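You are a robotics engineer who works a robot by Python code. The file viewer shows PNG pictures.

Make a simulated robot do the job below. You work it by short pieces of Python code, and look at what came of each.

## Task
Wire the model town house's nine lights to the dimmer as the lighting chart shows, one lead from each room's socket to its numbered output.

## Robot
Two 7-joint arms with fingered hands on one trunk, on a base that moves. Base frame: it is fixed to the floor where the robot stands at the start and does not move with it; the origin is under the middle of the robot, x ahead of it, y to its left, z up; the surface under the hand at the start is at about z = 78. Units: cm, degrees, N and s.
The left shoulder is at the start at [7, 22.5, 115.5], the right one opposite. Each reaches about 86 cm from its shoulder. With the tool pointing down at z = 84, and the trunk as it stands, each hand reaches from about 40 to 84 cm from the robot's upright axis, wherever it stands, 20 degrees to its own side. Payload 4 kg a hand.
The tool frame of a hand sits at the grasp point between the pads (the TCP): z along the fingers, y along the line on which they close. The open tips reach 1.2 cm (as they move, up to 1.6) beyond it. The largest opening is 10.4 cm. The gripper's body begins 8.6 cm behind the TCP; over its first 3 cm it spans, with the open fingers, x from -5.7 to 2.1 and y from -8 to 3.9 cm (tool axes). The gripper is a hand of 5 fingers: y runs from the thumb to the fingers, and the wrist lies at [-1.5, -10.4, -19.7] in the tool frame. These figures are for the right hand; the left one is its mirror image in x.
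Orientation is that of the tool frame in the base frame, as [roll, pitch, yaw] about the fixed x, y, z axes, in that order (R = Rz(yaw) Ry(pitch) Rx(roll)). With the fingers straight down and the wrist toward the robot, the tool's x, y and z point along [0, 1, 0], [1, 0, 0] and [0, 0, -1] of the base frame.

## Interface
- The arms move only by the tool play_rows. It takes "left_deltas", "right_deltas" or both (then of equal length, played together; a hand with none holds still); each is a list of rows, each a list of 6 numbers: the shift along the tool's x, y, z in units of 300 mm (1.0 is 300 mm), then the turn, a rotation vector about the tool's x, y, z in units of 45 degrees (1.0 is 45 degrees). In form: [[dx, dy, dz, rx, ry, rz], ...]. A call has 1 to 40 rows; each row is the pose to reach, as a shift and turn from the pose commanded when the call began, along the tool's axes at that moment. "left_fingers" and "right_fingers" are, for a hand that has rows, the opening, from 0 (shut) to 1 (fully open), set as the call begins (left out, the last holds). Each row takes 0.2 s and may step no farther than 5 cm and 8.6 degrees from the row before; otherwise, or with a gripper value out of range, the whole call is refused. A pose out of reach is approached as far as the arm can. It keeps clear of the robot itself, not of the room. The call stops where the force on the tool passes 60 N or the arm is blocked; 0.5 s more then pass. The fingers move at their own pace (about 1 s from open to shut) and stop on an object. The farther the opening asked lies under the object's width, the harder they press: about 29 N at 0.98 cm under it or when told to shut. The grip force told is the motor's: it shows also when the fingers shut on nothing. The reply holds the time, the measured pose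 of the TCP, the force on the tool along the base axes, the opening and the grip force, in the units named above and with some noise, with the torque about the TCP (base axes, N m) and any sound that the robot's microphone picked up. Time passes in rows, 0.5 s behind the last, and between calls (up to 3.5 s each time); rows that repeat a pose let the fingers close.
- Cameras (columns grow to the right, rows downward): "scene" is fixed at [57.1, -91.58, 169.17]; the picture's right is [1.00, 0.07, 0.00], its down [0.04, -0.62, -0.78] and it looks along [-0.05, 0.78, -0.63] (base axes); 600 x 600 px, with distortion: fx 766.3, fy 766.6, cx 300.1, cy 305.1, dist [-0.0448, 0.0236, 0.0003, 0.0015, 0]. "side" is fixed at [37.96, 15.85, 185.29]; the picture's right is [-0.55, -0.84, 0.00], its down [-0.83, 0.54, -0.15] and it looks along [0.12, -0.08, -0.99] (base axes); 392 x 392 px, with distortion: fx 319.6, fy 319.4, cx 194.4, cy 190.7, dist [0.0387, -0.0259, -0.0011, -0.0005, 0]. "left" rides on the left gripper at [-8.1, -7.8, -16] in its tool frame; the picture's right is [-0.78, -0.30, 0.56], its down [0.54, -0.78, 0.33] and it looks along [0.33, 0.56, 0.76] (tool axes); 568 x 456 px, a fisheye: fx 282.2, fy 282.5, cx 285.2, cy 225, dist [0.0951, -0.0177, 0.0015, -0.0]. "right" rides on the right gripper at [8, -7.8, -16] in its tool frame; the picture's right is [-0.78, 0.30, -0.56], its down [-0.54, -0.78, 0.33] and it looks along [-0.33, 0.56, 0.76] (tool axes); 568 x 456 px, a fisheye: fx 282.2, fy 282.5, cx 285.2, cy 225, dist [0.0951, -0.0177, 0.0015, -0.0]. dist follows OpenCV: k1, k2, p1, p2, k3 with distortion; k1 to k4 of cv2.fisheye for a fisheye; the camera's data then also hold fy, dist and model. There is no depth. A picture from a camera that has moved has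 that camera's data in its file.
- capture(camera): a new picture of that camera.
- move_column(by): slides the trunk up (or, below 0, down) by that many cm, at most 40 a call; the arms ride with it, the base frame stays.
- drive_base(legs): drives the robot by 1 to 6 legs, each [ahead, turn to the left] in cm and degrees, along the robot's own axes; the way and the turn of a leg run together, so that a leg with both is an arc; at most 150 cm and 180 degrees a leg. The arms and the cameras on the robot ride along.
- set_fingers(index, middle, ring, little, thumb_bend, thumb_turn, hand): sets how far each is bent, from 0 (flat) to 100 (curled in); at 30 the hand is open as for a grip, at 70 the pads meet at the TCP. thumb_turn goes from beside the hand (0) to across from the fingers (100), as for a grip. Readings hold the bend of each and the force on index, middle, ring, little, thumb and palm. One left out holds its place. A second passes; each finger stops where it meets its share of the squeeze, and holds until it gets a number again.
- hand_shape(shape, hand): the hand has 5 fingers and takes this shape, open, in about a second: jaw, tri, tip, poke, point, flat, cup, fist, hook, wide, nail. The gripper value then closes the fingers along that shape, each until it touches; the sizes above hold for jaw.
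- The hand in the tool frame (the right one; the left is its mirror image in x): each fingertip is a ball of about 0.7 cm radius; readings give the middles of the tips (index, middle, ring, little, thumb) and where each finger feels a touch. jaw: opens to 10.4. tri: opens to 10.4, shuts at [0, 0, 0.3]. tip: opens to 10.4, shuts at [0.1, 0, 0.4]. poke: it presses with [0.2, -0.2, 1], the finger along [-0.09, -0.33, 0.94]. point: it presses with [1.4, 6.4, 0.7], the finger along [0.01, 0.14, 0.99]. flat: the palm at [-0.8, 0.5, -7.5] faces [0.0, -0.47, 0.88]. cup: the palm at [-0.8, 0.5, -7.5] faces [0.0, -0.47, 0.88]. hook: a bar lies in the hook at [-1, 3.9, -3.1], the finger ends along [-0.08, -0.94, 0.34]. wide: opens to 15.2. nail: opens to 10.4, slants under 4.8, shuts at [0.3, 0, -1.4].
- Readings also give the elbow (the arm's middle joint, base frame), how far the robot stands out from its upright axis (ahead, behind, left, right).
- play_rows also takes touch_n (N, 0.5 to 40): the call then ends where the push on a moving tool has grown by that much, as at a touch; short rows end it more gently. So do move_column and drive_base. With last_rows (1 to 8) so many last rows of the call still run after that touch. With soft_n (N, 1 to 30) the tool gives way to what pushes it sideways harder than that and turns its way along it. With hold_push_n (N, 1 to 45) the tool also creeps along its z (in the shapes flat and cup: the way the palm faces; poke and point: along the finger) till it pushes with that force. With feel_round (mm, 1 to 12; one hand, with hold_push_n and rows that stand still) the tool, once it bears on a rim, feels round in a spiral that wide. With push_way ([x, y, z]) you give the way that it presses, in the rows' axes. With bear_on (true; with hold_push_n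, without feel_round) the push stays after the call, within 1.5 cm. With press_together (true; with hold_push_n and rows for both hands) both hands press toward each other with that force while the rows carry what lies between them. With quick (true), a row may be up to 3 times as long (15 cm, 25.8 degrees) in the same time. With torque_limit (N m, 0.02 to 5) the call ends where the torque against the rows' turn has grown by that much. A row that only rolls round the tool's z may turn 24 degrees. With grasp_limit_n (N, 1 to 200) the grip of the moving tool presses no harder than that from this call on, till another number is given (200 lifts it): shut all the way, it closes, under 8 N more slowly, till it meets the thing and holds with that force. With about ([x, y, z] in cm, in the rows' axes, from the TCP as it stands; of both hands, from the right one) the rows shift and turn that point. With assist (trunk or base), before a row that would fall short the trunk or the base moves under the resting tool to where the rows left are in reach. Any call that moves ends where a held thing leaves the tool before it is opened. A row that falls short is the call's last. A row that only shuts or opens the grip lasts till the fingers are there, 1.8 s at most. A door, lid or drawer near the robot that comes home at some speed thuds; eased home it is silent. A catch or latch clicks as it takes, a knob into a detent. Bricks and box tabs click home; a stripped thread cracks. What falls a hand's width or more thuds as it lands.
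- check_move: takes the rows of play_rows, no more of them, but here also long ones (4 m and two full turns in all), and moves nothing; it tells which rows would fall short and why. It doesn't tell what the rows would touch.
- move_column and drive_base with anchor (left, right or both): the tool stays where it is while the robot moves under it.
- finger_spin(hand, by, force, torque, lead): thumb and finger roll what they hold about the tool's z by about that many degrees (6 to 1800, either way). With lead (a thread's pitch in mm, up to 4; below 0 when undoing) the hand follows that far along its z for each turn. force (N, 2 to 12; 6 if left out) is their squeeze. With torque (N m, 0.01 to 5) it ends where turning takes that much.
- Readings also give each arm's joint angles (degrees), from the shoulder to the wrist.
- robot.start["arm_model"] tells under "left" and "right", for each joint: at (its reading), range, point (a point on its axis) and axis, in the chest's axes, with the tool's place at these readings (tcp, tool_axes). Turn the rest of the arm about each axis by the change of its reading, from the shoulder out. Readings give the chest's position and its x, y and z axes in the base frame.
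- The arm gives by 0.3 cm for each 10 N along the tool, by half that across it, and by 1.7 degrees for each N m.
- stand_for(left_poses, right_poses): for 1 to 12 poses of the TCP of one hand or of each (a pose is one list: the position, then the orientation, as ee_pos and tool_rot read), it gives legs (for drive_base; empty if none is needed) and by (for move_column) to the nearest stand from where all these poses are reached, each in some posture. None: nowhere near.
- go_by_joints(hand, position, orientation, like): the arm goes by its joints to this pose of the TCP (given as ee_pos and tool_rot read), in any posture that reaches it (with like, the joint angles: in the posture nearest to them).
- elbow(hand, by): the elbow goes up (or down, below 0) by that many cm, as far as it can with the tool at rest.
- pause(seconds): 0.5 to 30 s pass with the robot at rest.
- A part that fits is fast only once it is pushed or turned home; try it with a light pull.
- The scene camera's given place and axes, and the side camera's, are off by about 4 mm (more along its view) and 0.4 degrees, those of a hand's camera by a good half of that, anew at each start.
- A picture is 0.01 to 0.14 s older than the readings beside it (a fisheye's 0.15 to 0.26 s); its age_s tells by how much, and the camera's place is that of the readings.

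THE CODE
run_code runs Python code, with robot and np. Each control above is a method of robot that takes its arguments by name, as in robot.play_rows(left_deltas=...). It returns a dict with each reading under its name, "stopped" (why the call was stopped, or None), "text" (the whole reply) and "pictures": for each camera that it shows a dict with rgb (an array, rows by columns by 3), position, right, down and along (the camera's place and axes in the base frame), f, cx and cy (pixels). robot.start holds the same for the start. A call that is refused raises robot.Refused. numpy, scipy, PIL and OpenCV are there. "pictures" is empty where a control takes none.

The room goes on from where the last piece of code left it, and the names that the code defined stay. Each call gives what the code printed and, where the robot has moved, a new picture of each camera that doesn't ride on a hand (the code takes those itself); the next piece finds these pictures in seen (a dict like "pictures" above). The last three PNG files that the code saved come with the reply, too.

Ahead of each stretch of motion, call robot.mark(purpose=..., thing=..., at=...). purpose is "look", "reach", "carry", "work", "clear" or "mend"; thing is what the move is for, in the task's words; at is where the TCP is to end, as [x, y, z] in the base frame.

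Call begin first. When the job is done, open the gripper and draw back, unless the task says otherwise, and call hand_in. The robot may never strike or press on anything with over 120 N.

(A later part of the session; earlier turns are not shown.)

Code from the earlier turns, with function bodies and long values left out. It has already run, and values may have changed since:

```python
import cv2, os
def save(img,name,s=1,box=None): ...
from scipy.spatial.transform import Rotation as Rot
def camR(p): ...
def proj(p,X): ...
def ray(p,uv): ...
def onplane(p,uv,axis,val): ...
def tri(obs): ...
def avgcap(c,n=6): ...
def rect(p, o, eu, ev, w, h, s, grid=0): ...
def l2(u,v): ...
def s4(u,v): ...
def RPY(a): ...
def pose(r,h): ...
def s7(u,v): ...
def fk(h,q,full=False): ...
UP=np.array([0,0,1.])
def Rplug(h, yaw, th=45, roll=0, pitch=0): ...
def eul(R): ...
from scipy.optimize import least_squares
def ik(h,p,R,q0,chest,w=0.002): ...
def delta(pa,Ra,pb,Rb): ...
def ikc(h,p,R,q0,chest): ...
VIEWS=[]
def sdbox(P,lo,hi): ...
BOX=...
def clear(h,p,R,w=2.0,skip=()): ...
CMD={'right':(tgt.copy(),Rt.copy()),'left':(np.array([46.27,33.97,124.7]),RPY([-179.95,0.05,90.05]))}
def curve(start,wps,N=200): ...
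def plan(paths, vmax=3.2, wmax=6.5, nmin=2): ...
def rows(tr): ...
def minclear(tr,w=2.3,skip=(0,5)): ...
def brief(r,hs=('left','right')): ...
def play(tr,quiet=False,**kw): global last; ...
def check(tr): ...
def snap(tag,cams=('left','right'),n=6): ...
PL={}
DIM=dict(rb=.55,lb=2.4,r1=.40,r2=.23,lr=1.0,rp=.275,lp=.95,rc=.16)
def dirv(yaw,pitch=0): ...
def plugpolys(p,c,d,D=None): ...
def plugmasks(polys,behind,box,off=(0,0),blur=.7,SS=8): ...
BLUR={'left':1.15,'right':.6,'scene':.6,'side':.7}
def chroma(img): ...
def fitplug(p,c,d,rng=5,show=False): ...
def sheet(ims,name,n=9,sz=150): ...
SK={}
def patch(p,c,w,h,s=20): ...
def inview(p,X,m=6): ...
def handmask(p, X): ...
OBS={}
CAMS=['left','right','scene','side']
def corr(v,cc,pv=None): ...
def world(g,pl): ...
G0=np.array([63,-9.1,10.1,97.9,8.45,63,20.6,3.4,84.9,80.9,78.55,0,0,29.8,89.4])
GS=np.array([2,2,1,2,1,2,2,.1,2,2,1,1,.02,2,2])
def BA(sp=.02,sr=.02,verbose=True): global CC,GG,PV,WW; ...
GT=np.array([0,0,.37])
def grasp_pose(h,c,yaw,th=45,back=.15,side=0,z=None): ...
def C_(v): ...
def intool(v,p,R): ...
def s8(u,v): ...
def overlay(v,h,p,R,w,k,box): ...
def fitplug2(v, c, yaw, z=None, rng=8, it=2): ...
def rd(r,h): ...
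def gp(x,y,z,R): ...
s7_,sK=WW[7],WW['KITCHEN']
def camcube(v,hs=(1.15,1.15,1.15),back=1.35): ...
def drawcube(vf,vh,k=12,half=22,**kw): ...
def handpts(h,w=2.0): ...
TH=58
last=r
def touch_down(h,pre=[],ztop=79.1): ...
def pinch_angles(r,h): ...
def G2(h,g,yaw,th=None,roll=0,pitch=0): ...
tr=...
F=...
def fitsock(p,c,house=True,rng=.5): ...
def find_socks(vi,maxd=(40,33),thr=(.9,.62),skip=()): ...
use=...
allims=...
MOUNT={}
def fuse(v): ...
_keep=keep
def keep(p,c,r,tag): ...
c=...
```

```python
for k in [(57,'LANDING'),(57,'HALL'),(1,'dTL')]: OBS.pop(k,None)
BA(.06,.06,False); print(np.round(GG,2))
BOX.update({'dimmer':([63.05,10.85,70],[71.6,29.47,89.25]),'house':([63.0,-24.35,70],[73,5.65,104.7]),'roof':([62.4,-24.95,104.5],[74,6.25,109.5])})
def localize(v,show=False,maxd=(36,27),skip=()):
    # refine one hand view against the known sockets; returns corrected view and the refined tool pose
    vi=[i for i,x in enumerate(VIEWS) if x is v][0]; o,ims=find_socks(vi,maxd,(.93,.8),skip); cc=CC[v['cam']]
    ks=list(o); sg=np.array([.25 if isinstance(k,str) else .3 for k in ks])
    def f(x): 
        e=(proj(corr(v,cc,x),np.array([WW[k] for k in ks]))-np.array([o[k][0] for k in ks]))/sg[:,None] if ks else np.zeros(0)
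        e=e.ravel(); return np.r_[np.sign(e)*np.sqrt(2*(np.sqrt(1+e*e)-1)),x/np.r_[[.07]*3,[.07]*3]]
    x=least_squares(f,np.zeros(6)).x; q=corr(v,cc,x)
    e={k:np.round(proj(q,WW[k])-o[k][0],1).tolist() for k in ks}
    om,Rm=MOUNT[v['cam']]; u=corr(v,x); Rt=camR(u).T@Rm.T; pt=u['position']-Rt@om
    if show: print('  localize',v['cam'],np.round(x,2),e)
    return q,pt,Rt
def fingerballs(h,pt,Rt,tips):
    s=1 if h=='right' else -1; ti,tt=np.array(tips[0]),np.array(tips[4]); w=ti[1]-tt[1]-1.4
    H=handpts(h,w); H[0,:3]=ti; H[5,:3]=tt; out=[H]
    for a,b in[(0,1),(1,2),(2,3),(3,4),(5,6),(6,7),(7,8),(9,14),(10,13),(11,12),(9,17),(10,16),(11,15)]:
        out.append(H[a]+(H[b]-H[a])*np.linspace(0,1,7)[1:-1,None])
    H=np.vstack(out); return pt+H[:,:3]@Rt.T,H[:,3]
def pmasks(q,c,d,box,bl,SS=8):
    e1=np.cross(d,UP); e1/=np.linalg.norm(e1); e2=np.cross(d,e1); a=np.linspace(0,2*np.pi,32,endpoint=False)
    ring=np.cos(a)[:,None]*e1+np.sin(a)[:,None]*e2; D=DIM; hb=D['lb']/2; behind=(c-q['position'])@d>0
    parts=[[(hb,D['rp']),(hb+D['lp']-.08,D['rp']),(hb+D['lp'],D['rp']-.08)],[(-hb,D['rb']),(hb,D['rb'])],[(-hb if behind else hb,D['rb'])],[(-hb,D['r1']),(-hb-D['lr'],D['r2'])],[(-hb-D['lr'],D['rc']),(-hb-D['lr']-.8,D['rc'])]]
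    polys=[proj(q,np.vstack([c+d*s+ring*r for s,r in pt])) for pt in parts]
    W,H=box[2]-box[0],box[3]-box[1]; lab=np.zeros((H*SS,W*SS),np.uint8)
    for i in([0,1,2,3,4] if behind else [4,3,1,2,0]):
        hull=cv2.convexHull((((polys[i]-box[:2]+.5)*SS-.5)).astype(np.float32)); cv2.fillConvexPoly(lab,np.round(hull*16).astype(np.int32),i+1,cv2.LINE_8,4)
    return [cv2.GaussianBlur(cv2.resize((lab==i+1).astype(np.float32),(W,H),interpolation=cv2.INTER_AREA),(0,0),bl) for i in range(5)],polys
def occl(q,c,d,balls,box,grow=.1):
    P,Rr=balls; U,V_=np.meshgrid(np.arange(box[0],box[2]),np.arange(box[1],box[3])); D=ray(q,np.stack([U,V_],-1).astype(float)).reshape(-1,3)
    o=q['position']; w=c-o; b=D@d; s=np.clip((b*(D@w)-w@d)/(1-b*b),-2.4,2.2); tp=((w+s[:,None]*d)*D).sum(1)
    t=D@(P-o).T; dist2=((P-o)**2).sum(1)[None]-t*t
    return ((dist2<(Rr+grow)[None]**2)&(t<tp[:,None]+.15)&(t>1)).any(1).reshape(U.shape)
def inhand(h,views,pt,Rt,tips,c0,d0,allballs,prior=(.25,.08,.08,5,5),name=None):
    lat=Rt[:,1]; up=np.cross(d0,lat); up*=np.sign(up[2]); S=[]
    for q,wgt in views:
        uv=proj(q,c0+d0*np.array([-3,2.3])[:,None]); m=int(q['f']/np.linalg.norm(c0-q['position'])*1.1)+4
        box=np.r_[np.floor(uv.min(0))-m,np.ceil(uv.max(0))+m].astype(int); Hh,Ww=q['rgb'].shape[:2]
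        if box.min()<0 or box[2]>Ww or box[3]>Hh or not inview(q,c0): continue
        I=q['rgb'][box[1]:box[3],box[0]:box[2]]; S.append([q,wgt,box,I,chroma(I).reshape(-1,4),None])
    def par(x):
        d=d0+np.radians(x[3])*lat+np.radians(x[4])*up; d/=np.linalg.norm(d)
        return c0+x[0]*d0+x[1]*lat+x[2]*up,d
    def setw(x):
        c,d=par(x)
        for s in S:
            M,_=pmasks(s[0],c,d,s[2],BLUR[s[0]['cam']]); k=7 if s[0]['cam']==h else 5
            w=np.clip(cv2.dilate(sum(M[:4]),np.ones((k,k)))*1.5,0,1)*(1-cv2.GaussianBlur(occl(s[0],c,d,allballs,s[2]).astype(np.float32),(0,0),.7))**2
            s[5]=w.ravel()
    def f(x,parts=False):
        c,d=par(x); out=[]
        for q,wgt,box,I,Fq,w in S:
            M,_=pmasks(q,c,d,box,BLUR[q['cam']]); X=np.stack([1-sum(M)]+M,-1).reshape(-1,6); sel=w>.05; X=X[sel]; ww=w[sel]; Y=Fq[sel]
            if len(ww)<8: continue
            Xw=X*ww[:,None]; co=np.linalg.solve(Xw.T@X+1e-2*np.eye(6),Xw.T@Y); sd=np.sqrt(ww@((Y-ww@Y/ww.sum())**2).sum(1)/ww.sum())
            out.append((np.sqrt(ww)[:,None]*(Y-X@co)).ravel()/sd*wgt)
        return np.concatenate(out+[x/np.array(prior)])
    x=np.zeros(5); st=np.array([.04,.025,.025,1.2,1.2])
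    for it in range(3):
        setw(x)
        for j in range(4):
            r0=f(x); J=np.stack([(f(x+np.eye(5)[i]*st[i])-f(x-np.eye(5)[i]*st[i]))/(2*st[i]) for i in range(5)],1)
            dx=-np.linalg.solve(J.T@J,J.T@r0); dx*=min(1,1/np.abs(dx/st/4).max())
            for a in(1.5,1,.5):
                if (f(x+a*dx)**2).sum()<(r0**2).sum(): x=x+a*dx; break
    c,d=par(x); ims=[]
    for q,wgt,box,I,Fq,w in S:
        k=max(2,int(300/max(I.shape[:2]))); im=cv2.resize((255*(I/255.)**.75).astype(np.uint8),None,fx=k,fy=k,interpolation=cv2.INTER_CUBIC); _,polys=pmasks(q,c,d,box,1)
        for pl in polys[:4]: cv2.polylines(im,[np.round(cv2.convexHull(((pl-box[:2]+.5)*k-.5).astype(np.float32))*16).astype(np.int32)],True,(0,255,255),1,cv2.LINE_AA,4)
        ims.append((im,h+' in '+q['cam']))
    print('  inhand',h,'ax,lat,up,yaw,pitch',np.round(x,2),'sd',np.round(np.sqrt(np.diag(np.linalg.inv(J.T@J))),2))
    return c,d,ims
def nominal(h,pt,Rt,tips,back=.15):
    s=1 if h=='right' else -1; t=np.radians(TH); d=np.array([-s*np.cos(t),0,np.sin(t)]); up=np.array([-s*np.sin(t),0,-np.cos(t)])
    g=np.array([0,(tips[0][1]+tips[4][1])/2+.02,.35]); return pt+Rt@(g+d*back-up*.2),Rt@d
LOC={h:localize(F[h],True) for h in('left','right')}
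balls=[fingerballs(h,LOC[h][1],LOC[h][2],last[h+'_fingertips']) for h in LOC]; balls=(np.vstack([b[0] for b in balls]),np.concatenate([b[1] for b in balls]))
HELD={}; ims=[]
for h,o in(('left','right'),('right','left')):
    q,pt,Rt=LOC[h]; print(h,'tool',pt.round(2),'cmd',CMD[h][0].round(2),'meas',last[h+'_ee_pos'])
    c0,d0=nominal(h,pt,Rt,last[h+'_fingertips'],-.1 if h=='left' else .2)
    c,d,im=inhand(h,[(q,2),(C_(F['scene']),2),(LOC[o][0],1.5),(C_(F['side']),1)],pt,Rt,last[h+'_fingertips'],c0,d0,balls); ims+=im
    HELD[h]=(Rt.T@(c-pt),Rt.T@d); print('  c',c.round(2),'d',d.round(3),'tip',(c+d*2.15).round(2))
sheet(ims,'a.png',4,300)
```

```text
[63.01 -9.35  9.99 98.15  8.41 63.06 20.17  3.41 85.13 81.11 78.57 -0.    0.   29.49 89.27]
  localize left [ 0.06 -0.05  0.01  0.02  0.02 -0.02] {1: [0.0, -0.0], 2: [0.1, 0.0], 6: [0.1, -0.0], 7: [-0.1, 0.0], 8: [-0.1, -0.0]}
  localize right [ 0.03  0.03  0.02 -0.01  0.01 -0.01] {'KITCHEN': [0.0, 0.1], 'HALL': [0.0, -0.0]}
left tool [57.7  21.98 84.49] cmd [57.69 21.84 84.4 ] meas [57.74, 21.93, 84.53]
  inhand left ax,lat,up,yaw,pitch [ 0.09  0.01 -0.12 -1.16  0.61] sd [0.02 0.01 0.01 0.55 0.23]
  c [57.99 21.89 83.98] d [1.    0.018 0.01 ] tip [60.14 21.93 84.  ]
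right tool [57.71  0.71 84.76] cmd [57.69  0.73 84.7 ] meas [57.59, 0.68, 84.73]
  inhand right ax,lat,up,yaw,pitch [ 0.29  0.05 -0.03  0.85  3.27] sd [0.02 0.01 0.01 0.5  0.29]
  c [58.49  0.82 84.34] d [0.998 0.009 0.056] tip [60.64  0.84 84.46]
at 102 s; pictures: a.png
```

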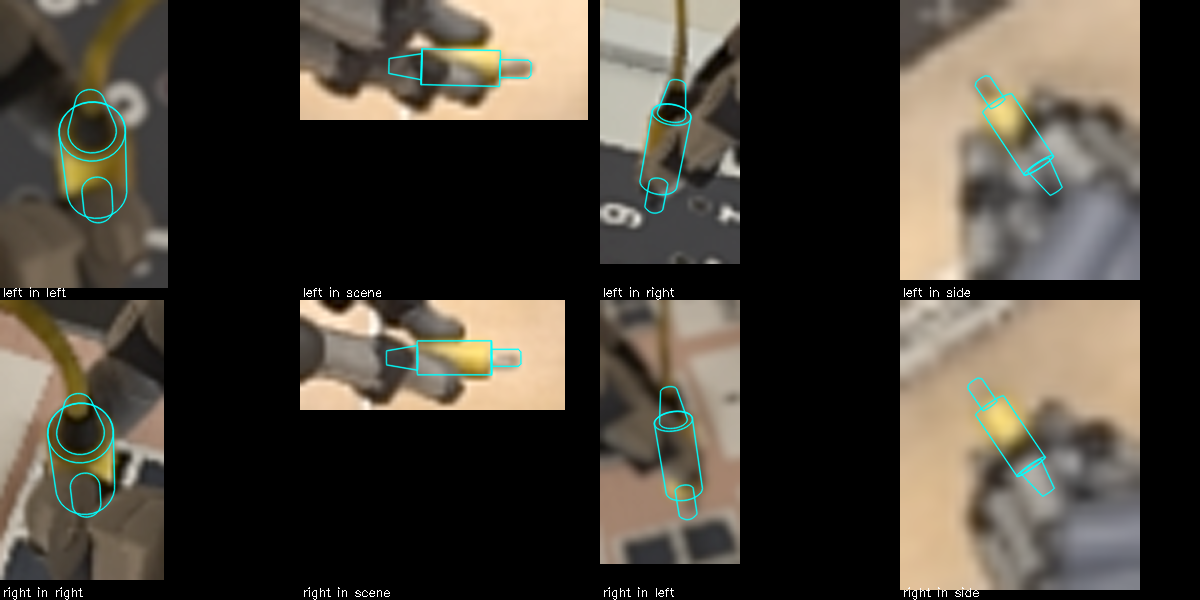

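```python
EX=np.array([1.,0,0]); TIPL=DIM['lb']/2+DIM['lp']
TOFF={}
def aim(h,sock,depth,roll=0,frac=.6,off=(0,0)):
    # commanded pose that puts the pin's tip `depth` cm into the socket
    ct,dt=HELD[h]; s=1 if h=='right' else -1; t=np.radians(TH); dn=np.array([-s*np.cos(t),0,np.sin(t)])
    de=dn+(dt-dn)*frac; de/=np.linalg.norm(de); R=Rplug(h,0,TH,roll); dw=R@de
    R=Rot.from_rotvec(np.cross(dw,EX)).as_matrix()@R
    p=WW[sock]+[depth,off[0],off[1]]-R@(ct+dt*TIPL)
    return p,R
def sync(h):
    # take the located tool pose as the commanded one
    CMD[h]=(LOC[h][1].copy(),Rot.from_matrix([LOC[h][2],CMD[h][1]]).mean().as_matrix())
for h in LOC: sync(h)
def depth_of(h,sock,r):
    p,R=pose(r,h); return np.round(p+R@(HELD[h][0]+HELD[h][1]*TIPL)-WW[sock],2)
tr=plan({'left':[aim('left',7,-1.4),aim('left',7,-.5)],'right':[aim('right','KITCHEN',-1.4),aim('right','KITCHEN',-.5)]},vmax=1.0)
for h in tr: tr[h].append(tr[h][-1])
print(minclear(tr,.7)); robot.mark(purpose='carry',thing='the yellow lead, to output 7 and the kitchen socket',at=list(tr['left'][-1][0]))
r=play(tr); print(depth_of('left',7,r),depth_of('right','KITCHEN',r))
F=snap('front1',('left','right','scene','side'),8)
LOC={h:localize(F[h],True) for h in('left','right')}
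def measure_held(F,hs=('left','right'),back=None):
    balls=[fingerballs(h,LOC[h][1],LOC[h][2],last[h+'_fingertips']) for h in LOC]; balls=(np.vstack([b[0] for b in balls]),np.concatenate([b[1] for b in balls])); ims=[]; out={}
    for h in hs:
        o='left' if h=='right' else 'right'; q,pt,Rt=LOC[h]; print(h,'tool',pt.round(2),'cmd',CMD[h][0].round(2),'meas',last[h+'_ee_pos'])
        c0,d0=nominal(h,pt,Rt,last[h+'_fingertips'],.2 if back is None else back[h])
        vs=[(q,2),(C_(F['scene']),2),(C_(F['side']),1)]+([(LOC[o][0],1.2)] if o in LOC else [])
        c,d,im=inhand(h,vs,pt,Rt,last[h+'_fingertips'],c0,d0,balls); ims+=im
        out[h]=(Rt.T@(c-pt),Rt.T@d); print('  c',c.round(2),'d',d.round(3),'tip',(c+d*TIPL).round(2))
    sheet(ims,'a.png',4,300); return out
H2=measure_held(F,back={'left':0,'right':.45}); print(WW[7],WW['KITCHEN'])
save(np.hstack([F['scene']['rgb'][275:325,335:385],F['scene']['rgb'][355:405,335:385]]),'s.png',12)
```

```text
{'left': {'dimmer': (3.27, 1, 5), 'table': (3.31, 1, 4)}, 'right': {'house': (3.69, 1, 5), 'table': (3.45, 1, 4)}}
t 103.6 stopped: None
  left [60.15 22.01 81.51] err [ 0.03  0.06 -0.1 ] [-0.3  0.1  0.2] F [0.6, 0.2, 0.3] T [0.0, -0.02, -0.03] w 0.57 g 4.7 ff 5.7 5.7 tips [-0.13, 1.15, 0.45] [0.03, -1.04, 0.32] q [ 39  50 -76  80   6   8 -18]
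  right [59.58  0.66 81.77] err [-0.01  0.15  0.05] [0.  0.  0.1] F [0.1, 0.4, 0.2] T [0.01, -0.01, 0.02] w 0.47 g 5.2 ff 5.1 5.0 tips [0.07, 1.1, 0.34] [0.01, -1.02, 0.27] q [ 53  24 -98  81 -26 -22  26]
  > left joints allow a turn about the tool's z of: [50.0, -130.0]
  > right joints allow a turn about the tool's z of: [110.0, -50.0]
[-0.48  0.07 -0.1 ] [-0.51  0.15  0.04]
  localize left [ 0.01 -0.14 -0.06  0.09 -0.03 -0.02] {'KITCHEN': [-0.2, -0.3], 1: [-0.0, 0.0], 6: [0.3, -0.0]}
  localize right [-0.12 -0.01 -0.02 -0.   -0.03  0.03] {'HALL': [-0.1, -0.0]}
left tool [59.9  21.95 81.5 ] cmd [60.12 21.95 81.61] meas [60.15, 22.01, 81.51]
  inhand left ax,lat,up,yaw,pitch [ 0.05  0.03 -0.14 -0.28  2.06] sd [0.02 0.02 0.01 0.59 0.27]
  c [60.25 21.84 80.97] d [ 1.    -0.007  0.027] tip [62.39 21.83 81.03]
right tool [59.62  0.63 81.67] cmd [59.59  0.51 81.72] meas [59.58, 0.66, 81.77]
  inhand right ax,lat,up,yaw,pitch [ 0.    0.14 -0.11  3.91 -0.93] sd [0.02 0.02 0.01 0.55 0.27]
  c [60.35  0.83 81.15] d [ 0.997  0.062 -0.051] tip [62.49  0.96 81.04]
[63.06061221 21.87431641 81.10855111] [63.0127746   0.6325849  81.32974455]
at 104 s; pictures: scene, side, a.png, s.png
```

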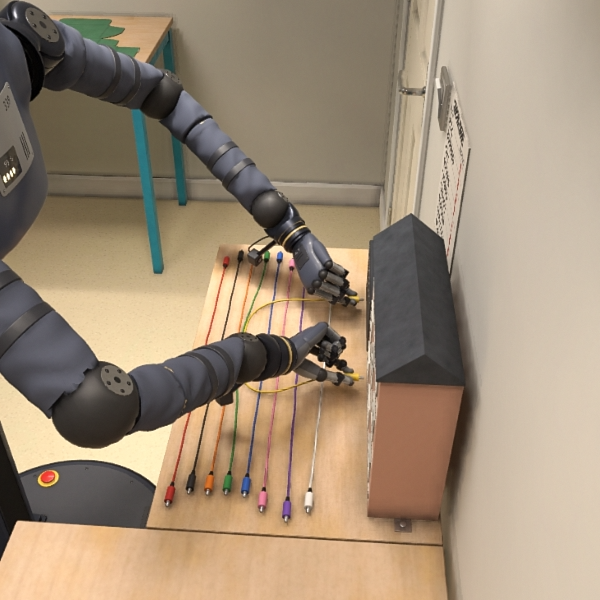

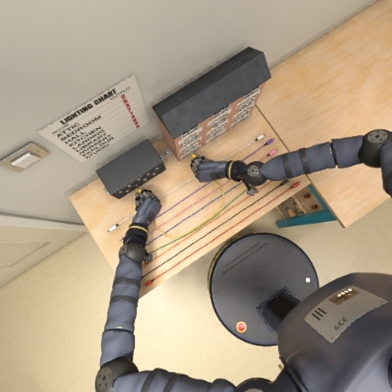

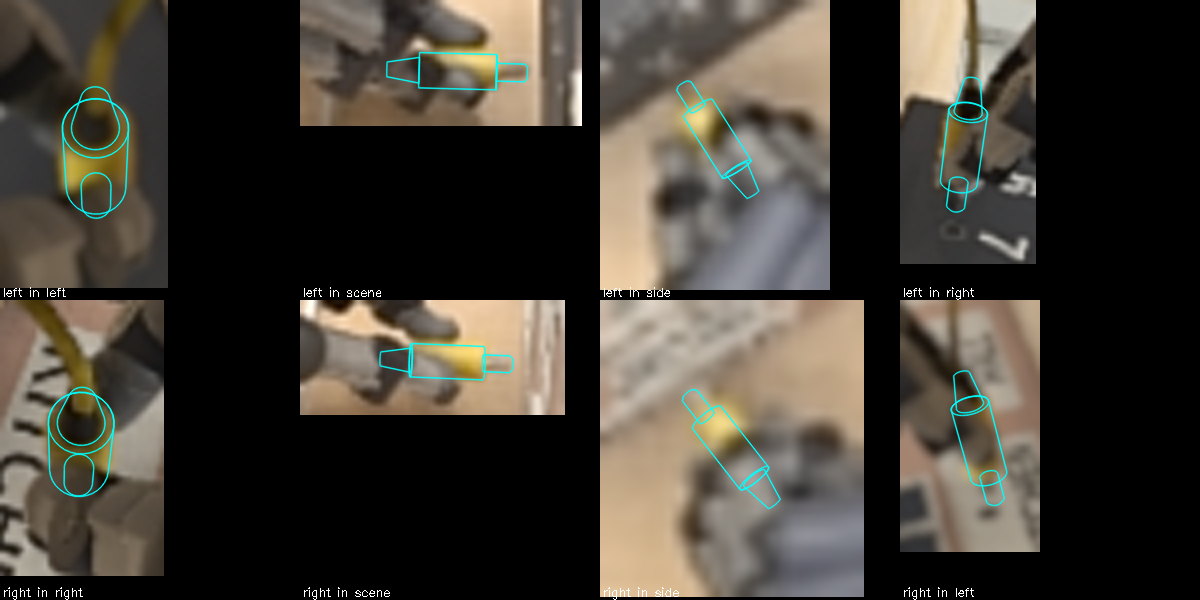

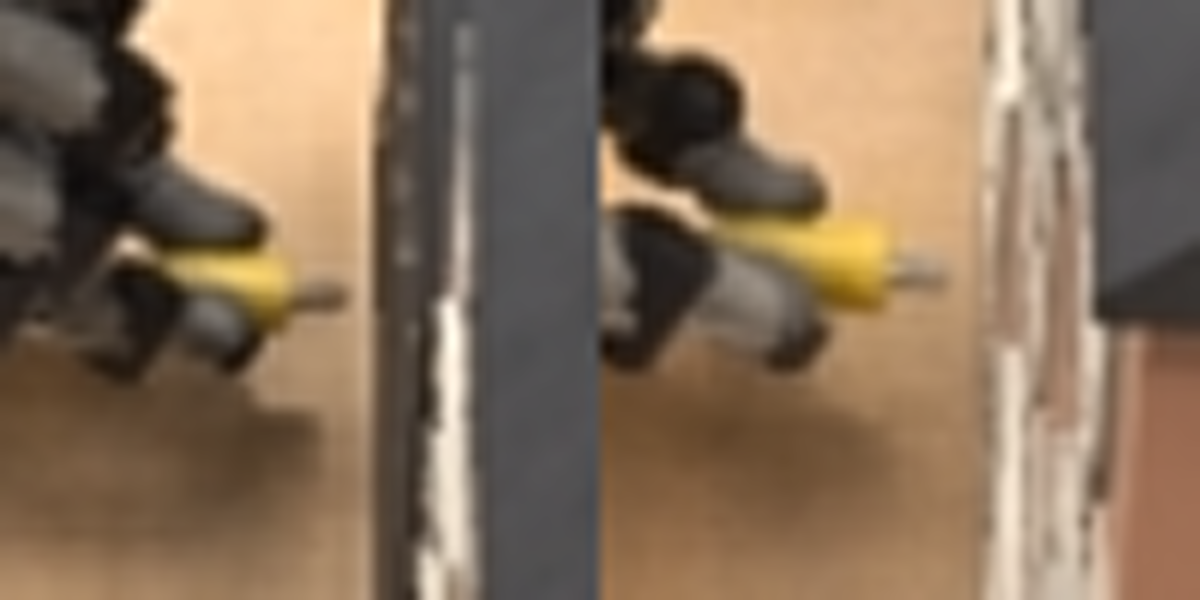

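```python
def BV(vi): return corr(VIEWS[vi],CC[VIEWS[vi]['cam']],PV[vi])
SS_=20
cells=[(46,'HALL'),(14,'HALL'),(11,'HALL'),(62,'HALL'),(8,'STUDIO'),(8,'BEDROOM')]
a=[rect(BV(vi),WW[k]+[0,5,7],[0,-1,0],[0,0,-1],10,10,SS_) for vi,k in cells]
b=[rect(BV(vi),[WW[7][0],30.5,90],[0,-1,0],[0,0,-1],20,12,SS_) for vi in(61,62,45)]
save(np.vstack([np.hstack(a),np.hstack(b)]),'a.png')
save(F['right']['rgb'],'r.png',1.5); save(F['left']['rgb'],'l.png',1.5)
```

```text
at 104 s; pictures: a.png, r.png, l.png
```

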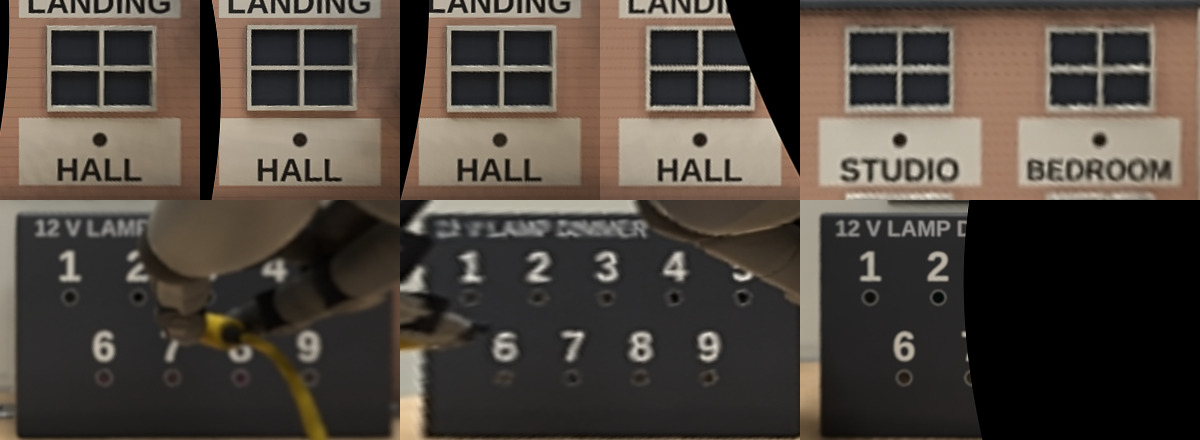

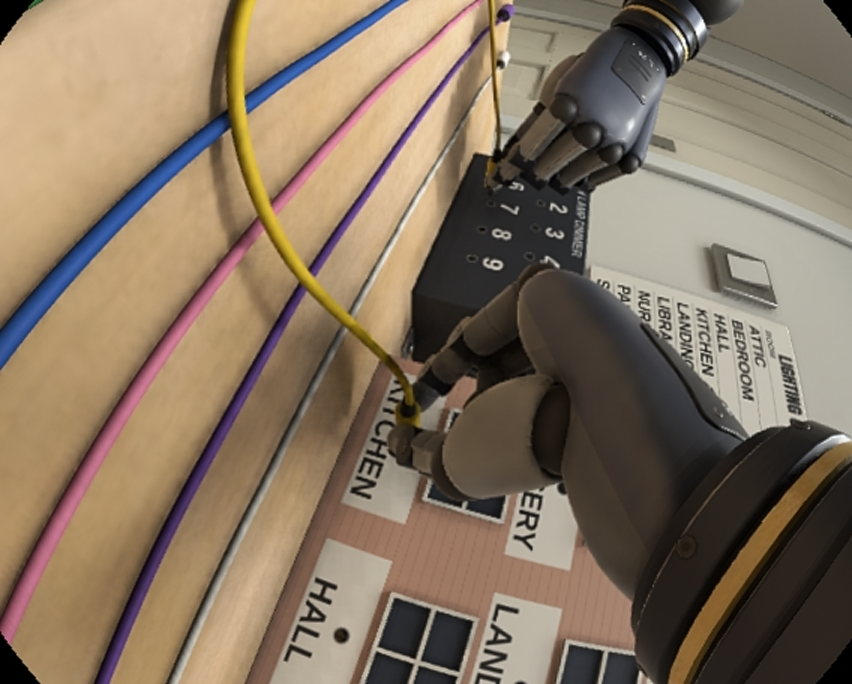

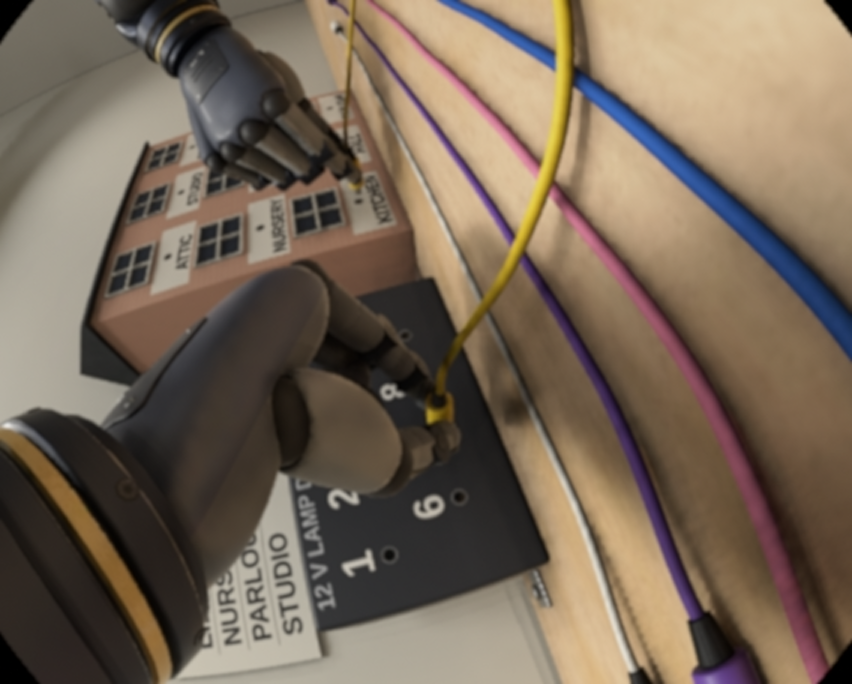

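```python
def match(g,T):
    m=cv2.matchTemplate(g.astype(np.float32),T.astype(np.float32),cv2.TM_CCOEFF_NORMED); _,sc,_,(x,y)=cv2.minMaxLoc(m)
    if not(0<x<m.shape[1]-1 and 0<y<m.shape[0]-1): return 0,0,0
    z=m[y-1:y+2,x-1:x+2].astype(float); gr=np.array([z[1,2]-z[1,0],z[2,1]-z[0,1]])/2
    Hs=np.array([[z[1,2]-2*z[1,1]+z[1,0],(z[2,2]-z[2,0]-z[0,2]+z[0,0])/4],[0,z[2,1]-2*z[1,1]+z[0,1]]]); Hs[1,0]=Hs[0,1]
    try: dx,dy=np.clip(-np.linalg.solve(Hs,gr),-1,1)
    except Exception: dx=dy=0
    return sc,x+dx-(m.shape[1]-1)/2,y+dy-(m.shape[0]-1)/2
def lin(im): return (im/255.)**2.2
def fitcorner(q,c,sy,sz,rng=.4,s=20):
    n=26; w=n/s+2*rng; g=patch(q,c,w,w,s)[...,2]; xx=(np.arange(n+20)-(n+20-1)/2)
    T=np.outer((xx*sz>0),(xx*sy>0)).astype(np.float32)   # sy=+1: left corner, sz=+1: top corner
    T=cv2.GaussianBlur(T,(0,0),np.linalg.norm(c-q['position'])/q['f']*BLUR[q['cam']]*s*1.2)[10:-10,10:-10]
    sc,x,y=match(g,T); return sc,c+[0,-x/s,-y/s]
PLATE=[4.04,1.1,-2.28]
def corners():
    for k in SK:
        if isinstance(k,str):
            for sy in(1,-1):
                for sz in(1,-1): yield (k,sy,sz),WW[k]+[0,sy*PLATE[0],PLATE[1] if sz>0 else PLATE[2]]
acc={}
for vi in(8,11,14,25,46,62):
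    q=BV(vi)
    for key,c in corners():
        if inview(q,c,16) and not handmask(q,c):
            sc,X=fitcorner(q,c,*key[1:])
            if sc>.95: acc.setdefault(key[1:],[]).append(X-WW[key[0]])
for k,a in acc.items(): print(k,len(a),np.median(a,0).round(3),np.std(a,0).round(3))
COFF={k:np.median(a,0) for k,a in acc.items()}
def corners():
    for k in SK:
        if isinstance(k,str):
            for key,o in COFF.items(): yield (k,)+key,WW[k]+o
DT={}
for n,vi in {1:45,2:45,6:45,9:61,3:62,4:62,7:62,8:62}.items():
    DT[n]=patch(BV(vi),WW[n]+[0,0,1.55],1.7,2.0,20).mean(-1)
def landmarks(q,maxd=36):
    out={}
    for key,c in corners():
        if np.linalg.norm(c-q['position'])<maxd and inview(q,c,16) and not handmask(q,c):
            sc,X=fitcorner(q,c,*key[1:])
            if sc>.94: out[key]=(c,proj(q,X),.35)
    for n,T in DT.items():
        c=WW[n]+[0,0,1.55]
        if np.linalg.norm(c-q['position'])<maxd and inview(q,c,20) and not handmask(q,c):
            sc,x,y=match(patch(q,c,2.5,2.8,20).mean(-1),T)
            if sc>.85: out['d',n]=(c,proj(q,c+[0,-x/20,-y/20]),.3 if n in(1,2,6,9) else .5)
    for k in SK:
        c=WW[k]; house=isinstance(k,str)
        if k not in USED and np.linalg.norm(c-q['position'])<(maxd if house else 27) and inview(q,c,12) and not handmask(q,c):
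            uv,sc,_,X=fitsock(q,c,house,.4)
            if sc>(.95 if house else .8): out[k]=(c,uv,.25)
    return out
USED=set()
def localize(v,show=False):
    cc=CC[v['cam']]; x=np.zeros(6)
    for it in range(2):
        o=landmarks(corr(v,cc,x)); ks=list(o)
        if not ks: break
        X=np.array([o[k][0] for k in ks]); uv=np.array([o[k][1] for k in ks]); sg=np.array([o[k][2] for k in ks])
        def f(x):
            e=((proj(corr(v,cc,x),X)-uv)/sg[:,None]).ravel(); return np.r_[np.sign(e)*np.sqrt(2*np.log1p(e*e/2)),x/np.r_[[.08]*3,[.08]*3]]
        x=least_squares(f,x).x
    q=corr(v,cc,x); om,Rm=MOUNT[v['cam']]; u=corr(v,x); Rt=camR(u).T@Rm.T; pt=u['position']-Rt@om
    if show and ks: e=proj(q,X)-uv; print('  localize',v['cam'],np.round(x,2),len(ks),'pts, median err',np.median(np.linalg.norm(e,axis=1)).round(2),'max',np.abs(e).max().round(1))
    return q,pt,Rt
def own_fit(h,F,LOC,ax0=.2):
    q,pt,Rt=LOC[h]; tips=F[h]['tips']; balls=fingerballs(h,pt,Rt,tips)
    c0,d0=nominal(h,pt,Rt,tips,ax0)
    # axial place from the scene camera, the rest from the hand's own camera
    c,d,im1=inhand(h,[(C_(F['scene']),2)],pt,Rt,tips,c0,d0,balls,prior=(.4,.05,.05,.3,.3))
    ax=ax0+(c-c0)@d0; c0,d0=nominal(h,pt,Rt,tips,ax)
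    c,d,im2=inhand(h,[(q,2)],pt,Rt,tips,c0,d0,balls,prior=(.012,.03,.1,.5,4))
    print('  ',h,'ax',round(ax,2),'c',c.round(2),'d',d.round(3),'tip',(c+d*TIPL).round(2)); return (Rt.T@(c-pt),Rt.T@d),im1+im2
V={(v['cam'],v['tag']):v for v in VIEWS}; ims=[]; HH={}
for tag in('pi1b','front1'):
    FF={c:V[c,tag] for c in CAMS}; LOC={h:localize(FF[h],True) for h in('left','right')}
    for h in LOC:
        print(tag,h,LOC[h][1].round(2),FF[h]['tp']); HH[tag,h],im=own_fit(h,FF,LOC,0 if h=='left' else .45); ims+=im
print(CMD['left'][0],CMD['right'][0],WW[7],WW['KITCHEN'])
sheet(ims,'a.png',4,300)
```

```text
(-1, 1) 20 [ 0.    -4.043  1.093] [0.    0.023 0.018]
(-1, -1) 14 [ 0.    -4.055 -2.272] [0.    0.038 0.036]
(1, 1) 19 [0.    4.068 1.088] [0.    0.031 0.023]
(1, -1) 4 [ 0.     4.048 -2.253] [0.    0.01  0.025]
  localize left [ 0.07 -0.06 -0.02  0.06 -0.02 -0.05] 11 pts, median err 0.17 max 1.3
  localize right [ 0.04  0.01  0.02 -0.03 -0.   -0.03] 14 pts, median err 0.18 max 0.7
pi1b left [57.66 21.98 84.49] [57.74 21.93 84.53]
  inhand left ax,lat,up,yaw,pitch [ 0.07  0.04 -0.05  0.03 -0.12] sd [0.04 0.04 0.04 0.3  0.3 ]
  inhand left ax,lat,up,yaw,pitch [-0.    0.05 -0.13 -0.64  0.62] sd [0.01 0.02 0.01 0.43 0.26]
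   left ax 0.07 c [58.02 21.86 83.97] d [1.    0.008 0.011] tip [60.17 21.87 84.  ]
pi1b right [57.7   0.73 84.76] [57.59  0.68 84.73]
  inhand right ax,lat,up,yaw,pitch [-0.   -0.   -0.   -0.11  0.17] sd [0.02 0.04 0.04 0.29 0.29]
  inhand right ax,lat,up,yaw,pitch [ 0.    0.02 -0.01 -0.03  4.33] sd [0.01 0.01 0.01 0.4  0.33]
   right ax 0.45 c [58.45  0.8  84.37] d [ 0.997 -0.006  0.075] tip [60.59  0.79 84.53]
  localize left [ 0.02 -0.18 -0.16  0.13 -0.1  -0.06] 9 pts, median err 0.24 max 0.9
  localize right [-0.07 -0.13 -0.17  0.04 -0.01  0.02] 10 pts, median err 0.13 max 0.5
front1 left [59.79 21.96 81.5 ] [60.15 22.01 81.51]
  inhand left ax,lat,up,yaw,pitch [ 0.19 -0.   -0.01 -0.02 -0.02] sd [0.04 0.04 0.04 0.3  0.3 ]
  inhand left ax,lat,up,yaw,pitch [-0.01  0.07 -0.15 -0.31  2.12] sd [0.01 0.01 0.01 0.43 0.29]
   left ax 0.19 c [60.27 21.8  80.96] d [ 1.    -0.007  0.028] tip [62.42 21.79 81.02]
front1 right [59.42  0.67 81.71] [59.58  0.66 81.77]
  inhand right ax,lat,up,yaw,pitch [0.24 0.05 0.05 0.01 0.04] sd [0.02 0.04 0.04 0.3  0.3 ]
  inhand right ax,lat,up,yaw,pitch [-0.01  0.11 -0.12 -0.39  0.14] sd [0.01 0.01 0.01 0.4  0.28]
   right ax 0.69 c [60.38  0.83 81.17] d [ 0.999 -0.012 -0.032] tip [62.53  0.81 81.1 ]
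[60.12490814 21.94561551 81.60726034] [59.59207077  0.51436078 81.72308129] [63.06061221 21.87431641 81.10855111] [63.0127746   0.6325849  81.32974455]
at 104 s; pictures: a.png
```

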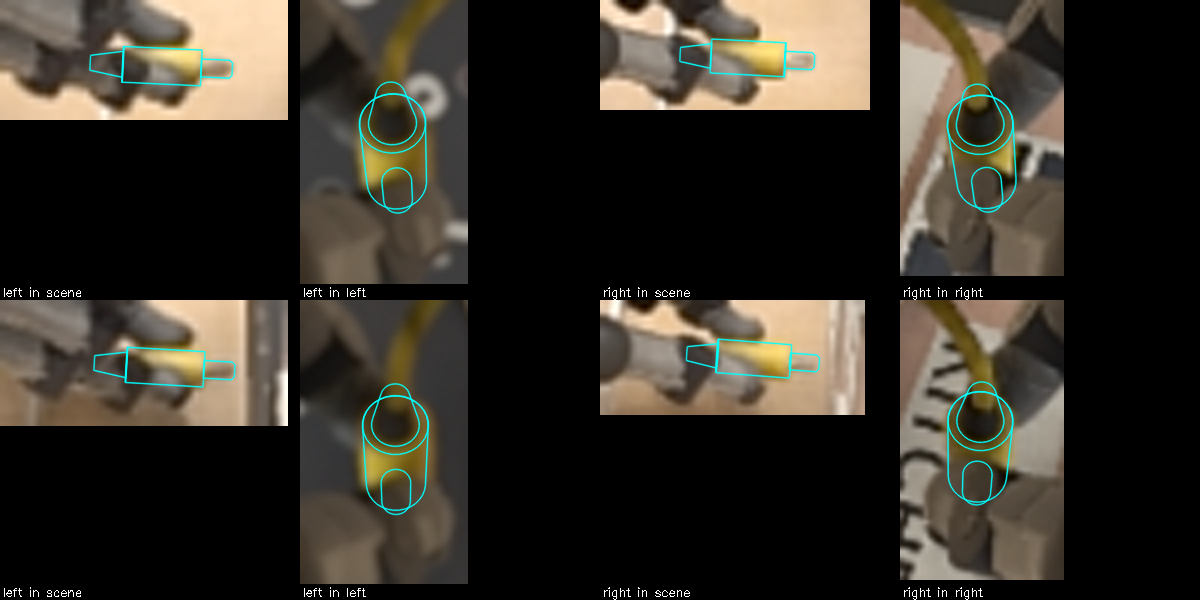

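```python
r=robot.pause(seconds=.5); last=r; brief(r)
F=snap('front1b',CAMS,8); print([F[c]['age_s'] for c in CAMS])
LOC={h:localize(F[h],True) for h in('left','right')}; ims=[]
for h in LOC:
    print(h,LOC[h][1].round(2),F[h]['tp'],CMD[h][0].round(2)); HH['f',h],im=own_fit(h,F,LOC,0.05 if h=='left' else .45); ims+=im
print(WW[7],WW['KITCHEN']); sheet(ims,'a.png',4,300)
```

```text
t 104.1 stopped: None
  left [60.16 22.01 81.54] err [ 0.04  0.06 -0.07] [-0.3  0.  -0. ] F [0.4, 0.7, -0.5] T [0.02, -0.03, -0.01] w 0.57 g 5.1 ff 5.6 5.8 tips [-0.13, 1.15, 0.45] [0.03, -1.04, 0.32] q [ 39  50 -76  80   6   8 -18]
  right [59.57  0.64 81.79] err [-0.02  0.13  0.07] [0.  0.  0.1] F [0.0, 1.5, -0.5] T [0.02, -0.05, 0.03] w 0.47 g 4.9 ff 5.0 5.2 tips [0.07, 1.1, 0.34] [0.01, -1.02, 0.27] q [ 53  24 -98  81 -26 -22  26]
[0.241, 0.25, 0.043, 0.058]
  localize left [ 0.08 -0.08 -0.05  0.06 -0.04 -0.08] 9 pts, median err 0.28 max 0.8
  localize right [ 0.01  0.01 -0.   -0.04  0.01  0.03] 10 pts, median err 0.17 max 0.4
left [59.96 22.02 81.47] [60.16 22.01 81.54] [60.12 21.95 81.61]
  inhand left ax,lat,up,yaw,pitch [-0.03  0.02 -0.01 -0.01 -0.06] sd [0.04 0.04 0.04 0.3  0.3 ]
  inhand left ax,lat,up,yaw,pitch [-0.    0.04 -0.15 -0.13  1.  ] sd [0.01 0.01 0.01 0.44 0.29]
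   left ax 0.02 c [60.27 21.9  80.94] d [ 1.    -0.01   0.009] tip [62.42 21.87 80.96]
right [59.63  0.64 81.82] [59.57  0.64 81.79] [59.59  0.51 81.72]
  inhand right ax,lat,up,yaw,pitch [ 0.06  0.05  0.03 -0.    0.02] sd [0.02 0.04 0.04 0.3  0.3 ]
  inhand right ax,lat,up,yaw,pitch [-0.    0.06 -0.1   0.38  0.97] sd [0.01 0.01 0.01 0.39 0.3 ]
   right ax 0.51 c [60.41  0.75 81.31] d [ 1.     0.    -0.017] tip [62.56  0.75 81.27]
[63.06061221 21.87431641 81.10855111] [63.0127746   0.6325849  81.32974455]
at 104 s; pictures: scene, side, a.png
```

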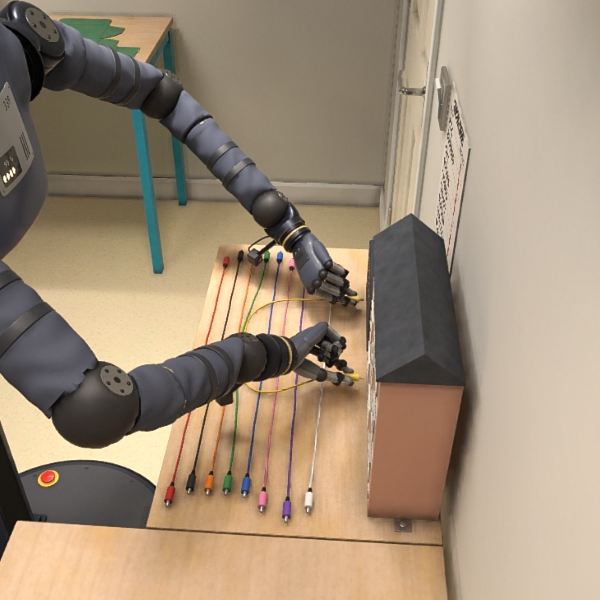

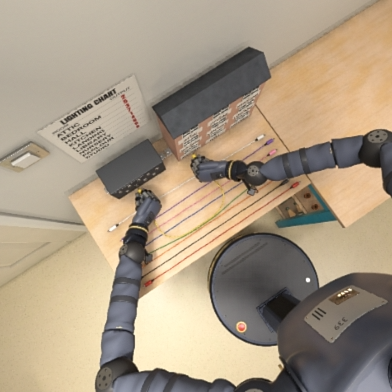

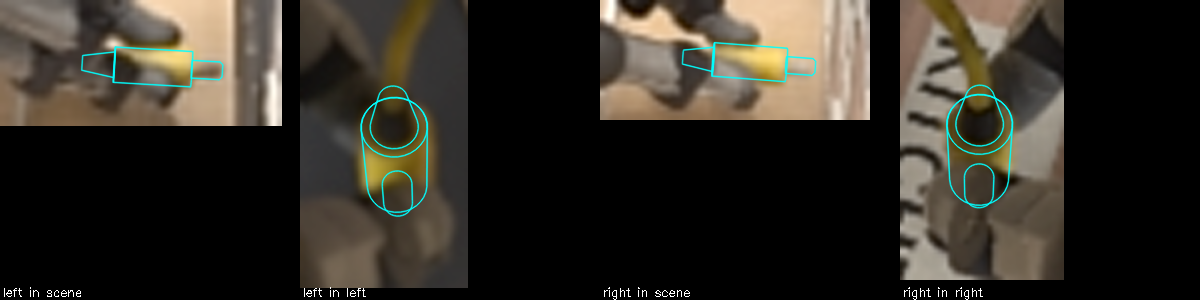

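```python
for h in LOC: HELD[h]=HH['f',h]; sync(h)
def line(h,sock,ds,**kw): return {h:[aim(h,sock,d,**kw) for d in ds]}
robot.mark(purpose='work',thing='the yellow lead, into output 7',at=list(aim('left',7,.95)[0]))
r=play(line('left',7,[-.5,-.35,-.2,-.1,0,.1,.2,.3,.4,.5,.6,.7,.8,.9,1.0,1.1,1.2]),touch_n=3); print('depth',depth_of('left',7,r)); rd(r,'left')
def look_in(h,tag):
    global last
    r=robot.pause(seconds=.5); last=r; rd(r,h)
    F=snap(tag,CAMS,6); c=pose(r,h)[0]+[1.2,0,-.4]; ims=[]
    for cam in('scene','side','left','right'):
        q=C_(F[cam]); uv=proj(q,c).astype(int); m=int(q['f']/np.linalg.norm(c-q['position'])*3.2)+3
        if inview(q,c,m): ims.append((cv2.resize((255*(q['rgb'][uv[1]-m:uv[1]+m,uv[0]-m:uv[0]+m]/255.)**.8).astype(np.uint8),(340,340),interpolation=cv2.INTER_CUBIC),cam))
    sheet(ims,'in_'+h+'.png',4,340); return F
F=look_in('left','in1')
```

```text
t 106.4 stopped: stopped in row 9 (left hand): the force on the tool changed by as much as was asked; the commanded pose now lies on the row's line, as far along as the tool got
  left [60.79 21.95 81.66] err [0. 0. 0.] [0. 0. 0.] F [-0.8, 0.1, -0.5] T [0.02, -0.01, -0.01] w 0.39 g 5.0 ff 5.8 5.9 tips [-0.13, 1.15, 0.45] [-0.02, -1.12, 0.38] q [ 40  49 -77  80   6   8 -17]
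  > left joints allow a turn about the tool's z of: [50.0, -120.0]
  > stopped in row 9 (left hand): the force on the tool changed by as much as was asked; the commanded pose now lies on the row's line, as far along as the tool got
depth [ 0.2  -0.04  0.04]
['bend: [66.0, 99.0, 100.0, 100.0, 69.0, 100.0]', 'finger forces: [5.8, 0.0, 0.1, 0.0, 5.9, 0.1]', 'touch: [[-0.04, 0.6, 0.53], -, -, -, [-0.1, -0.42, 0.38]]']
['mean force: [-0.85, 0.58, 0.18]', 'bend: [66.0, 99.0, 100.0, 100.0, 69.0, 100.0]', 'finger forces: [5.4, 0.0, 0.0, 0.1, 6.2, 0.0]', 'touch: [[-0.04, 0.57, 0.43], -, -, -, [-0.1, -0.47, 0.4]]']
at 107 s; pictures: scene, side, in_left.png
```

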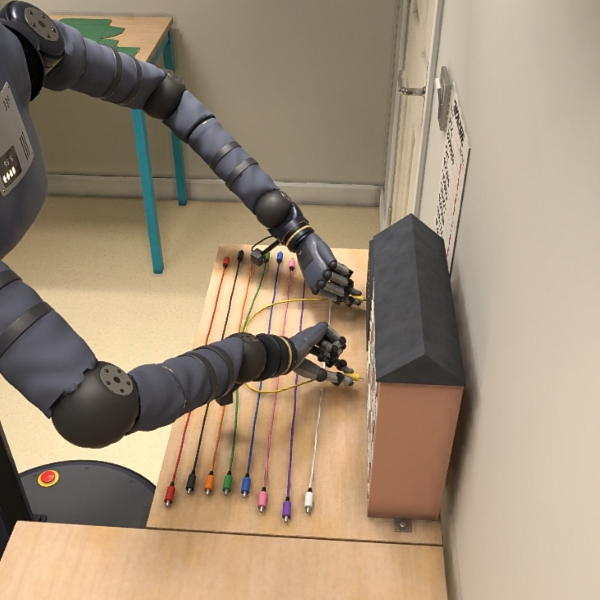

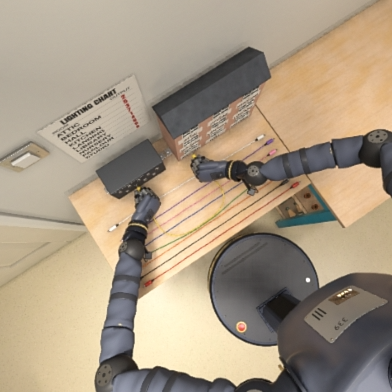

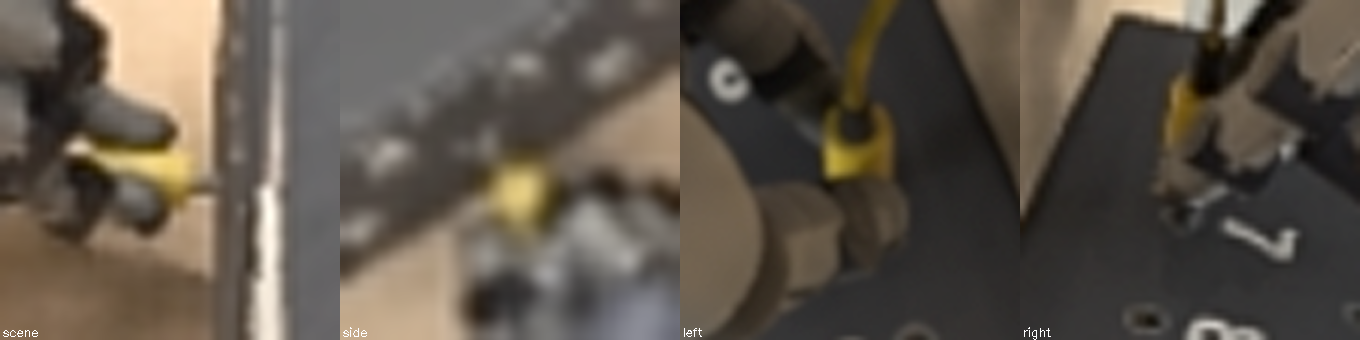

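```python
def push(h,dist,lim,step=.1,side=(0,0),**kw):
    p,R=CMD[h]; n=int(round(dist/step)); tr={h:[(p+[step*i,side[0],side[1]],R) for i in range(0,n+1)]}
    x0=pose(last,h)[0]; r=play(tr,touch_n=lim,**kw); print('   moved',np.round(pose(r,h)[0]-x0,2)); return r
r=push('left',1.0,6,side=(.06,0)); print('depth',depth_of('left',7,r)); rd(r,'left')
F=look_in('left','in2')
```

```text
t 109.3 stopped: None
  left [61.32 21.84 81.7 ] err [-0.47 -0.17  0.04] [-0.1  0.2 -0.1] F [-4.5, 0.3, 2.0] T [0.0, -0.02, -0.02] w 0.37 g 5.7 ff 5.3 5.5 tips [-0.08, 1.14, 0.56] [-0.07, -0.97, 0.34] q [ 42  48 -79  78   6   8 -16]
  > left joints allow a turn about the tool's z of: [50.0, -120.0]
   moved [ 0.53 -0.07  0.05]
depth [ 0.72 -0.15  0.07]
['bend: [65.0, 99.0, 100.0, 100.0, 69.0, 100.0]', 'finger forces: [5.3, 0.0, 0.1, 0.0, 5.5, 0.0]', 'touch: [[-0.21, 0.71, 0.63], -, -, -, [-0.27, -0.45, 0.43]]']
['mean force: [-4.67, -0.27, 1.55]', 'bend: [66.0, 99.0, 100.0, 100.0, 69.0, 100.0]', 'finger forces: [6.3, 0.0, 0.1, 0.1, 6.0, 0.1]', 'touch: [[-0.31, 0.62, 0.53], -, -, -, [-0.28, -0.54, 0.5]]']
at 110 s; pictures: scene, side, in_left.png
```

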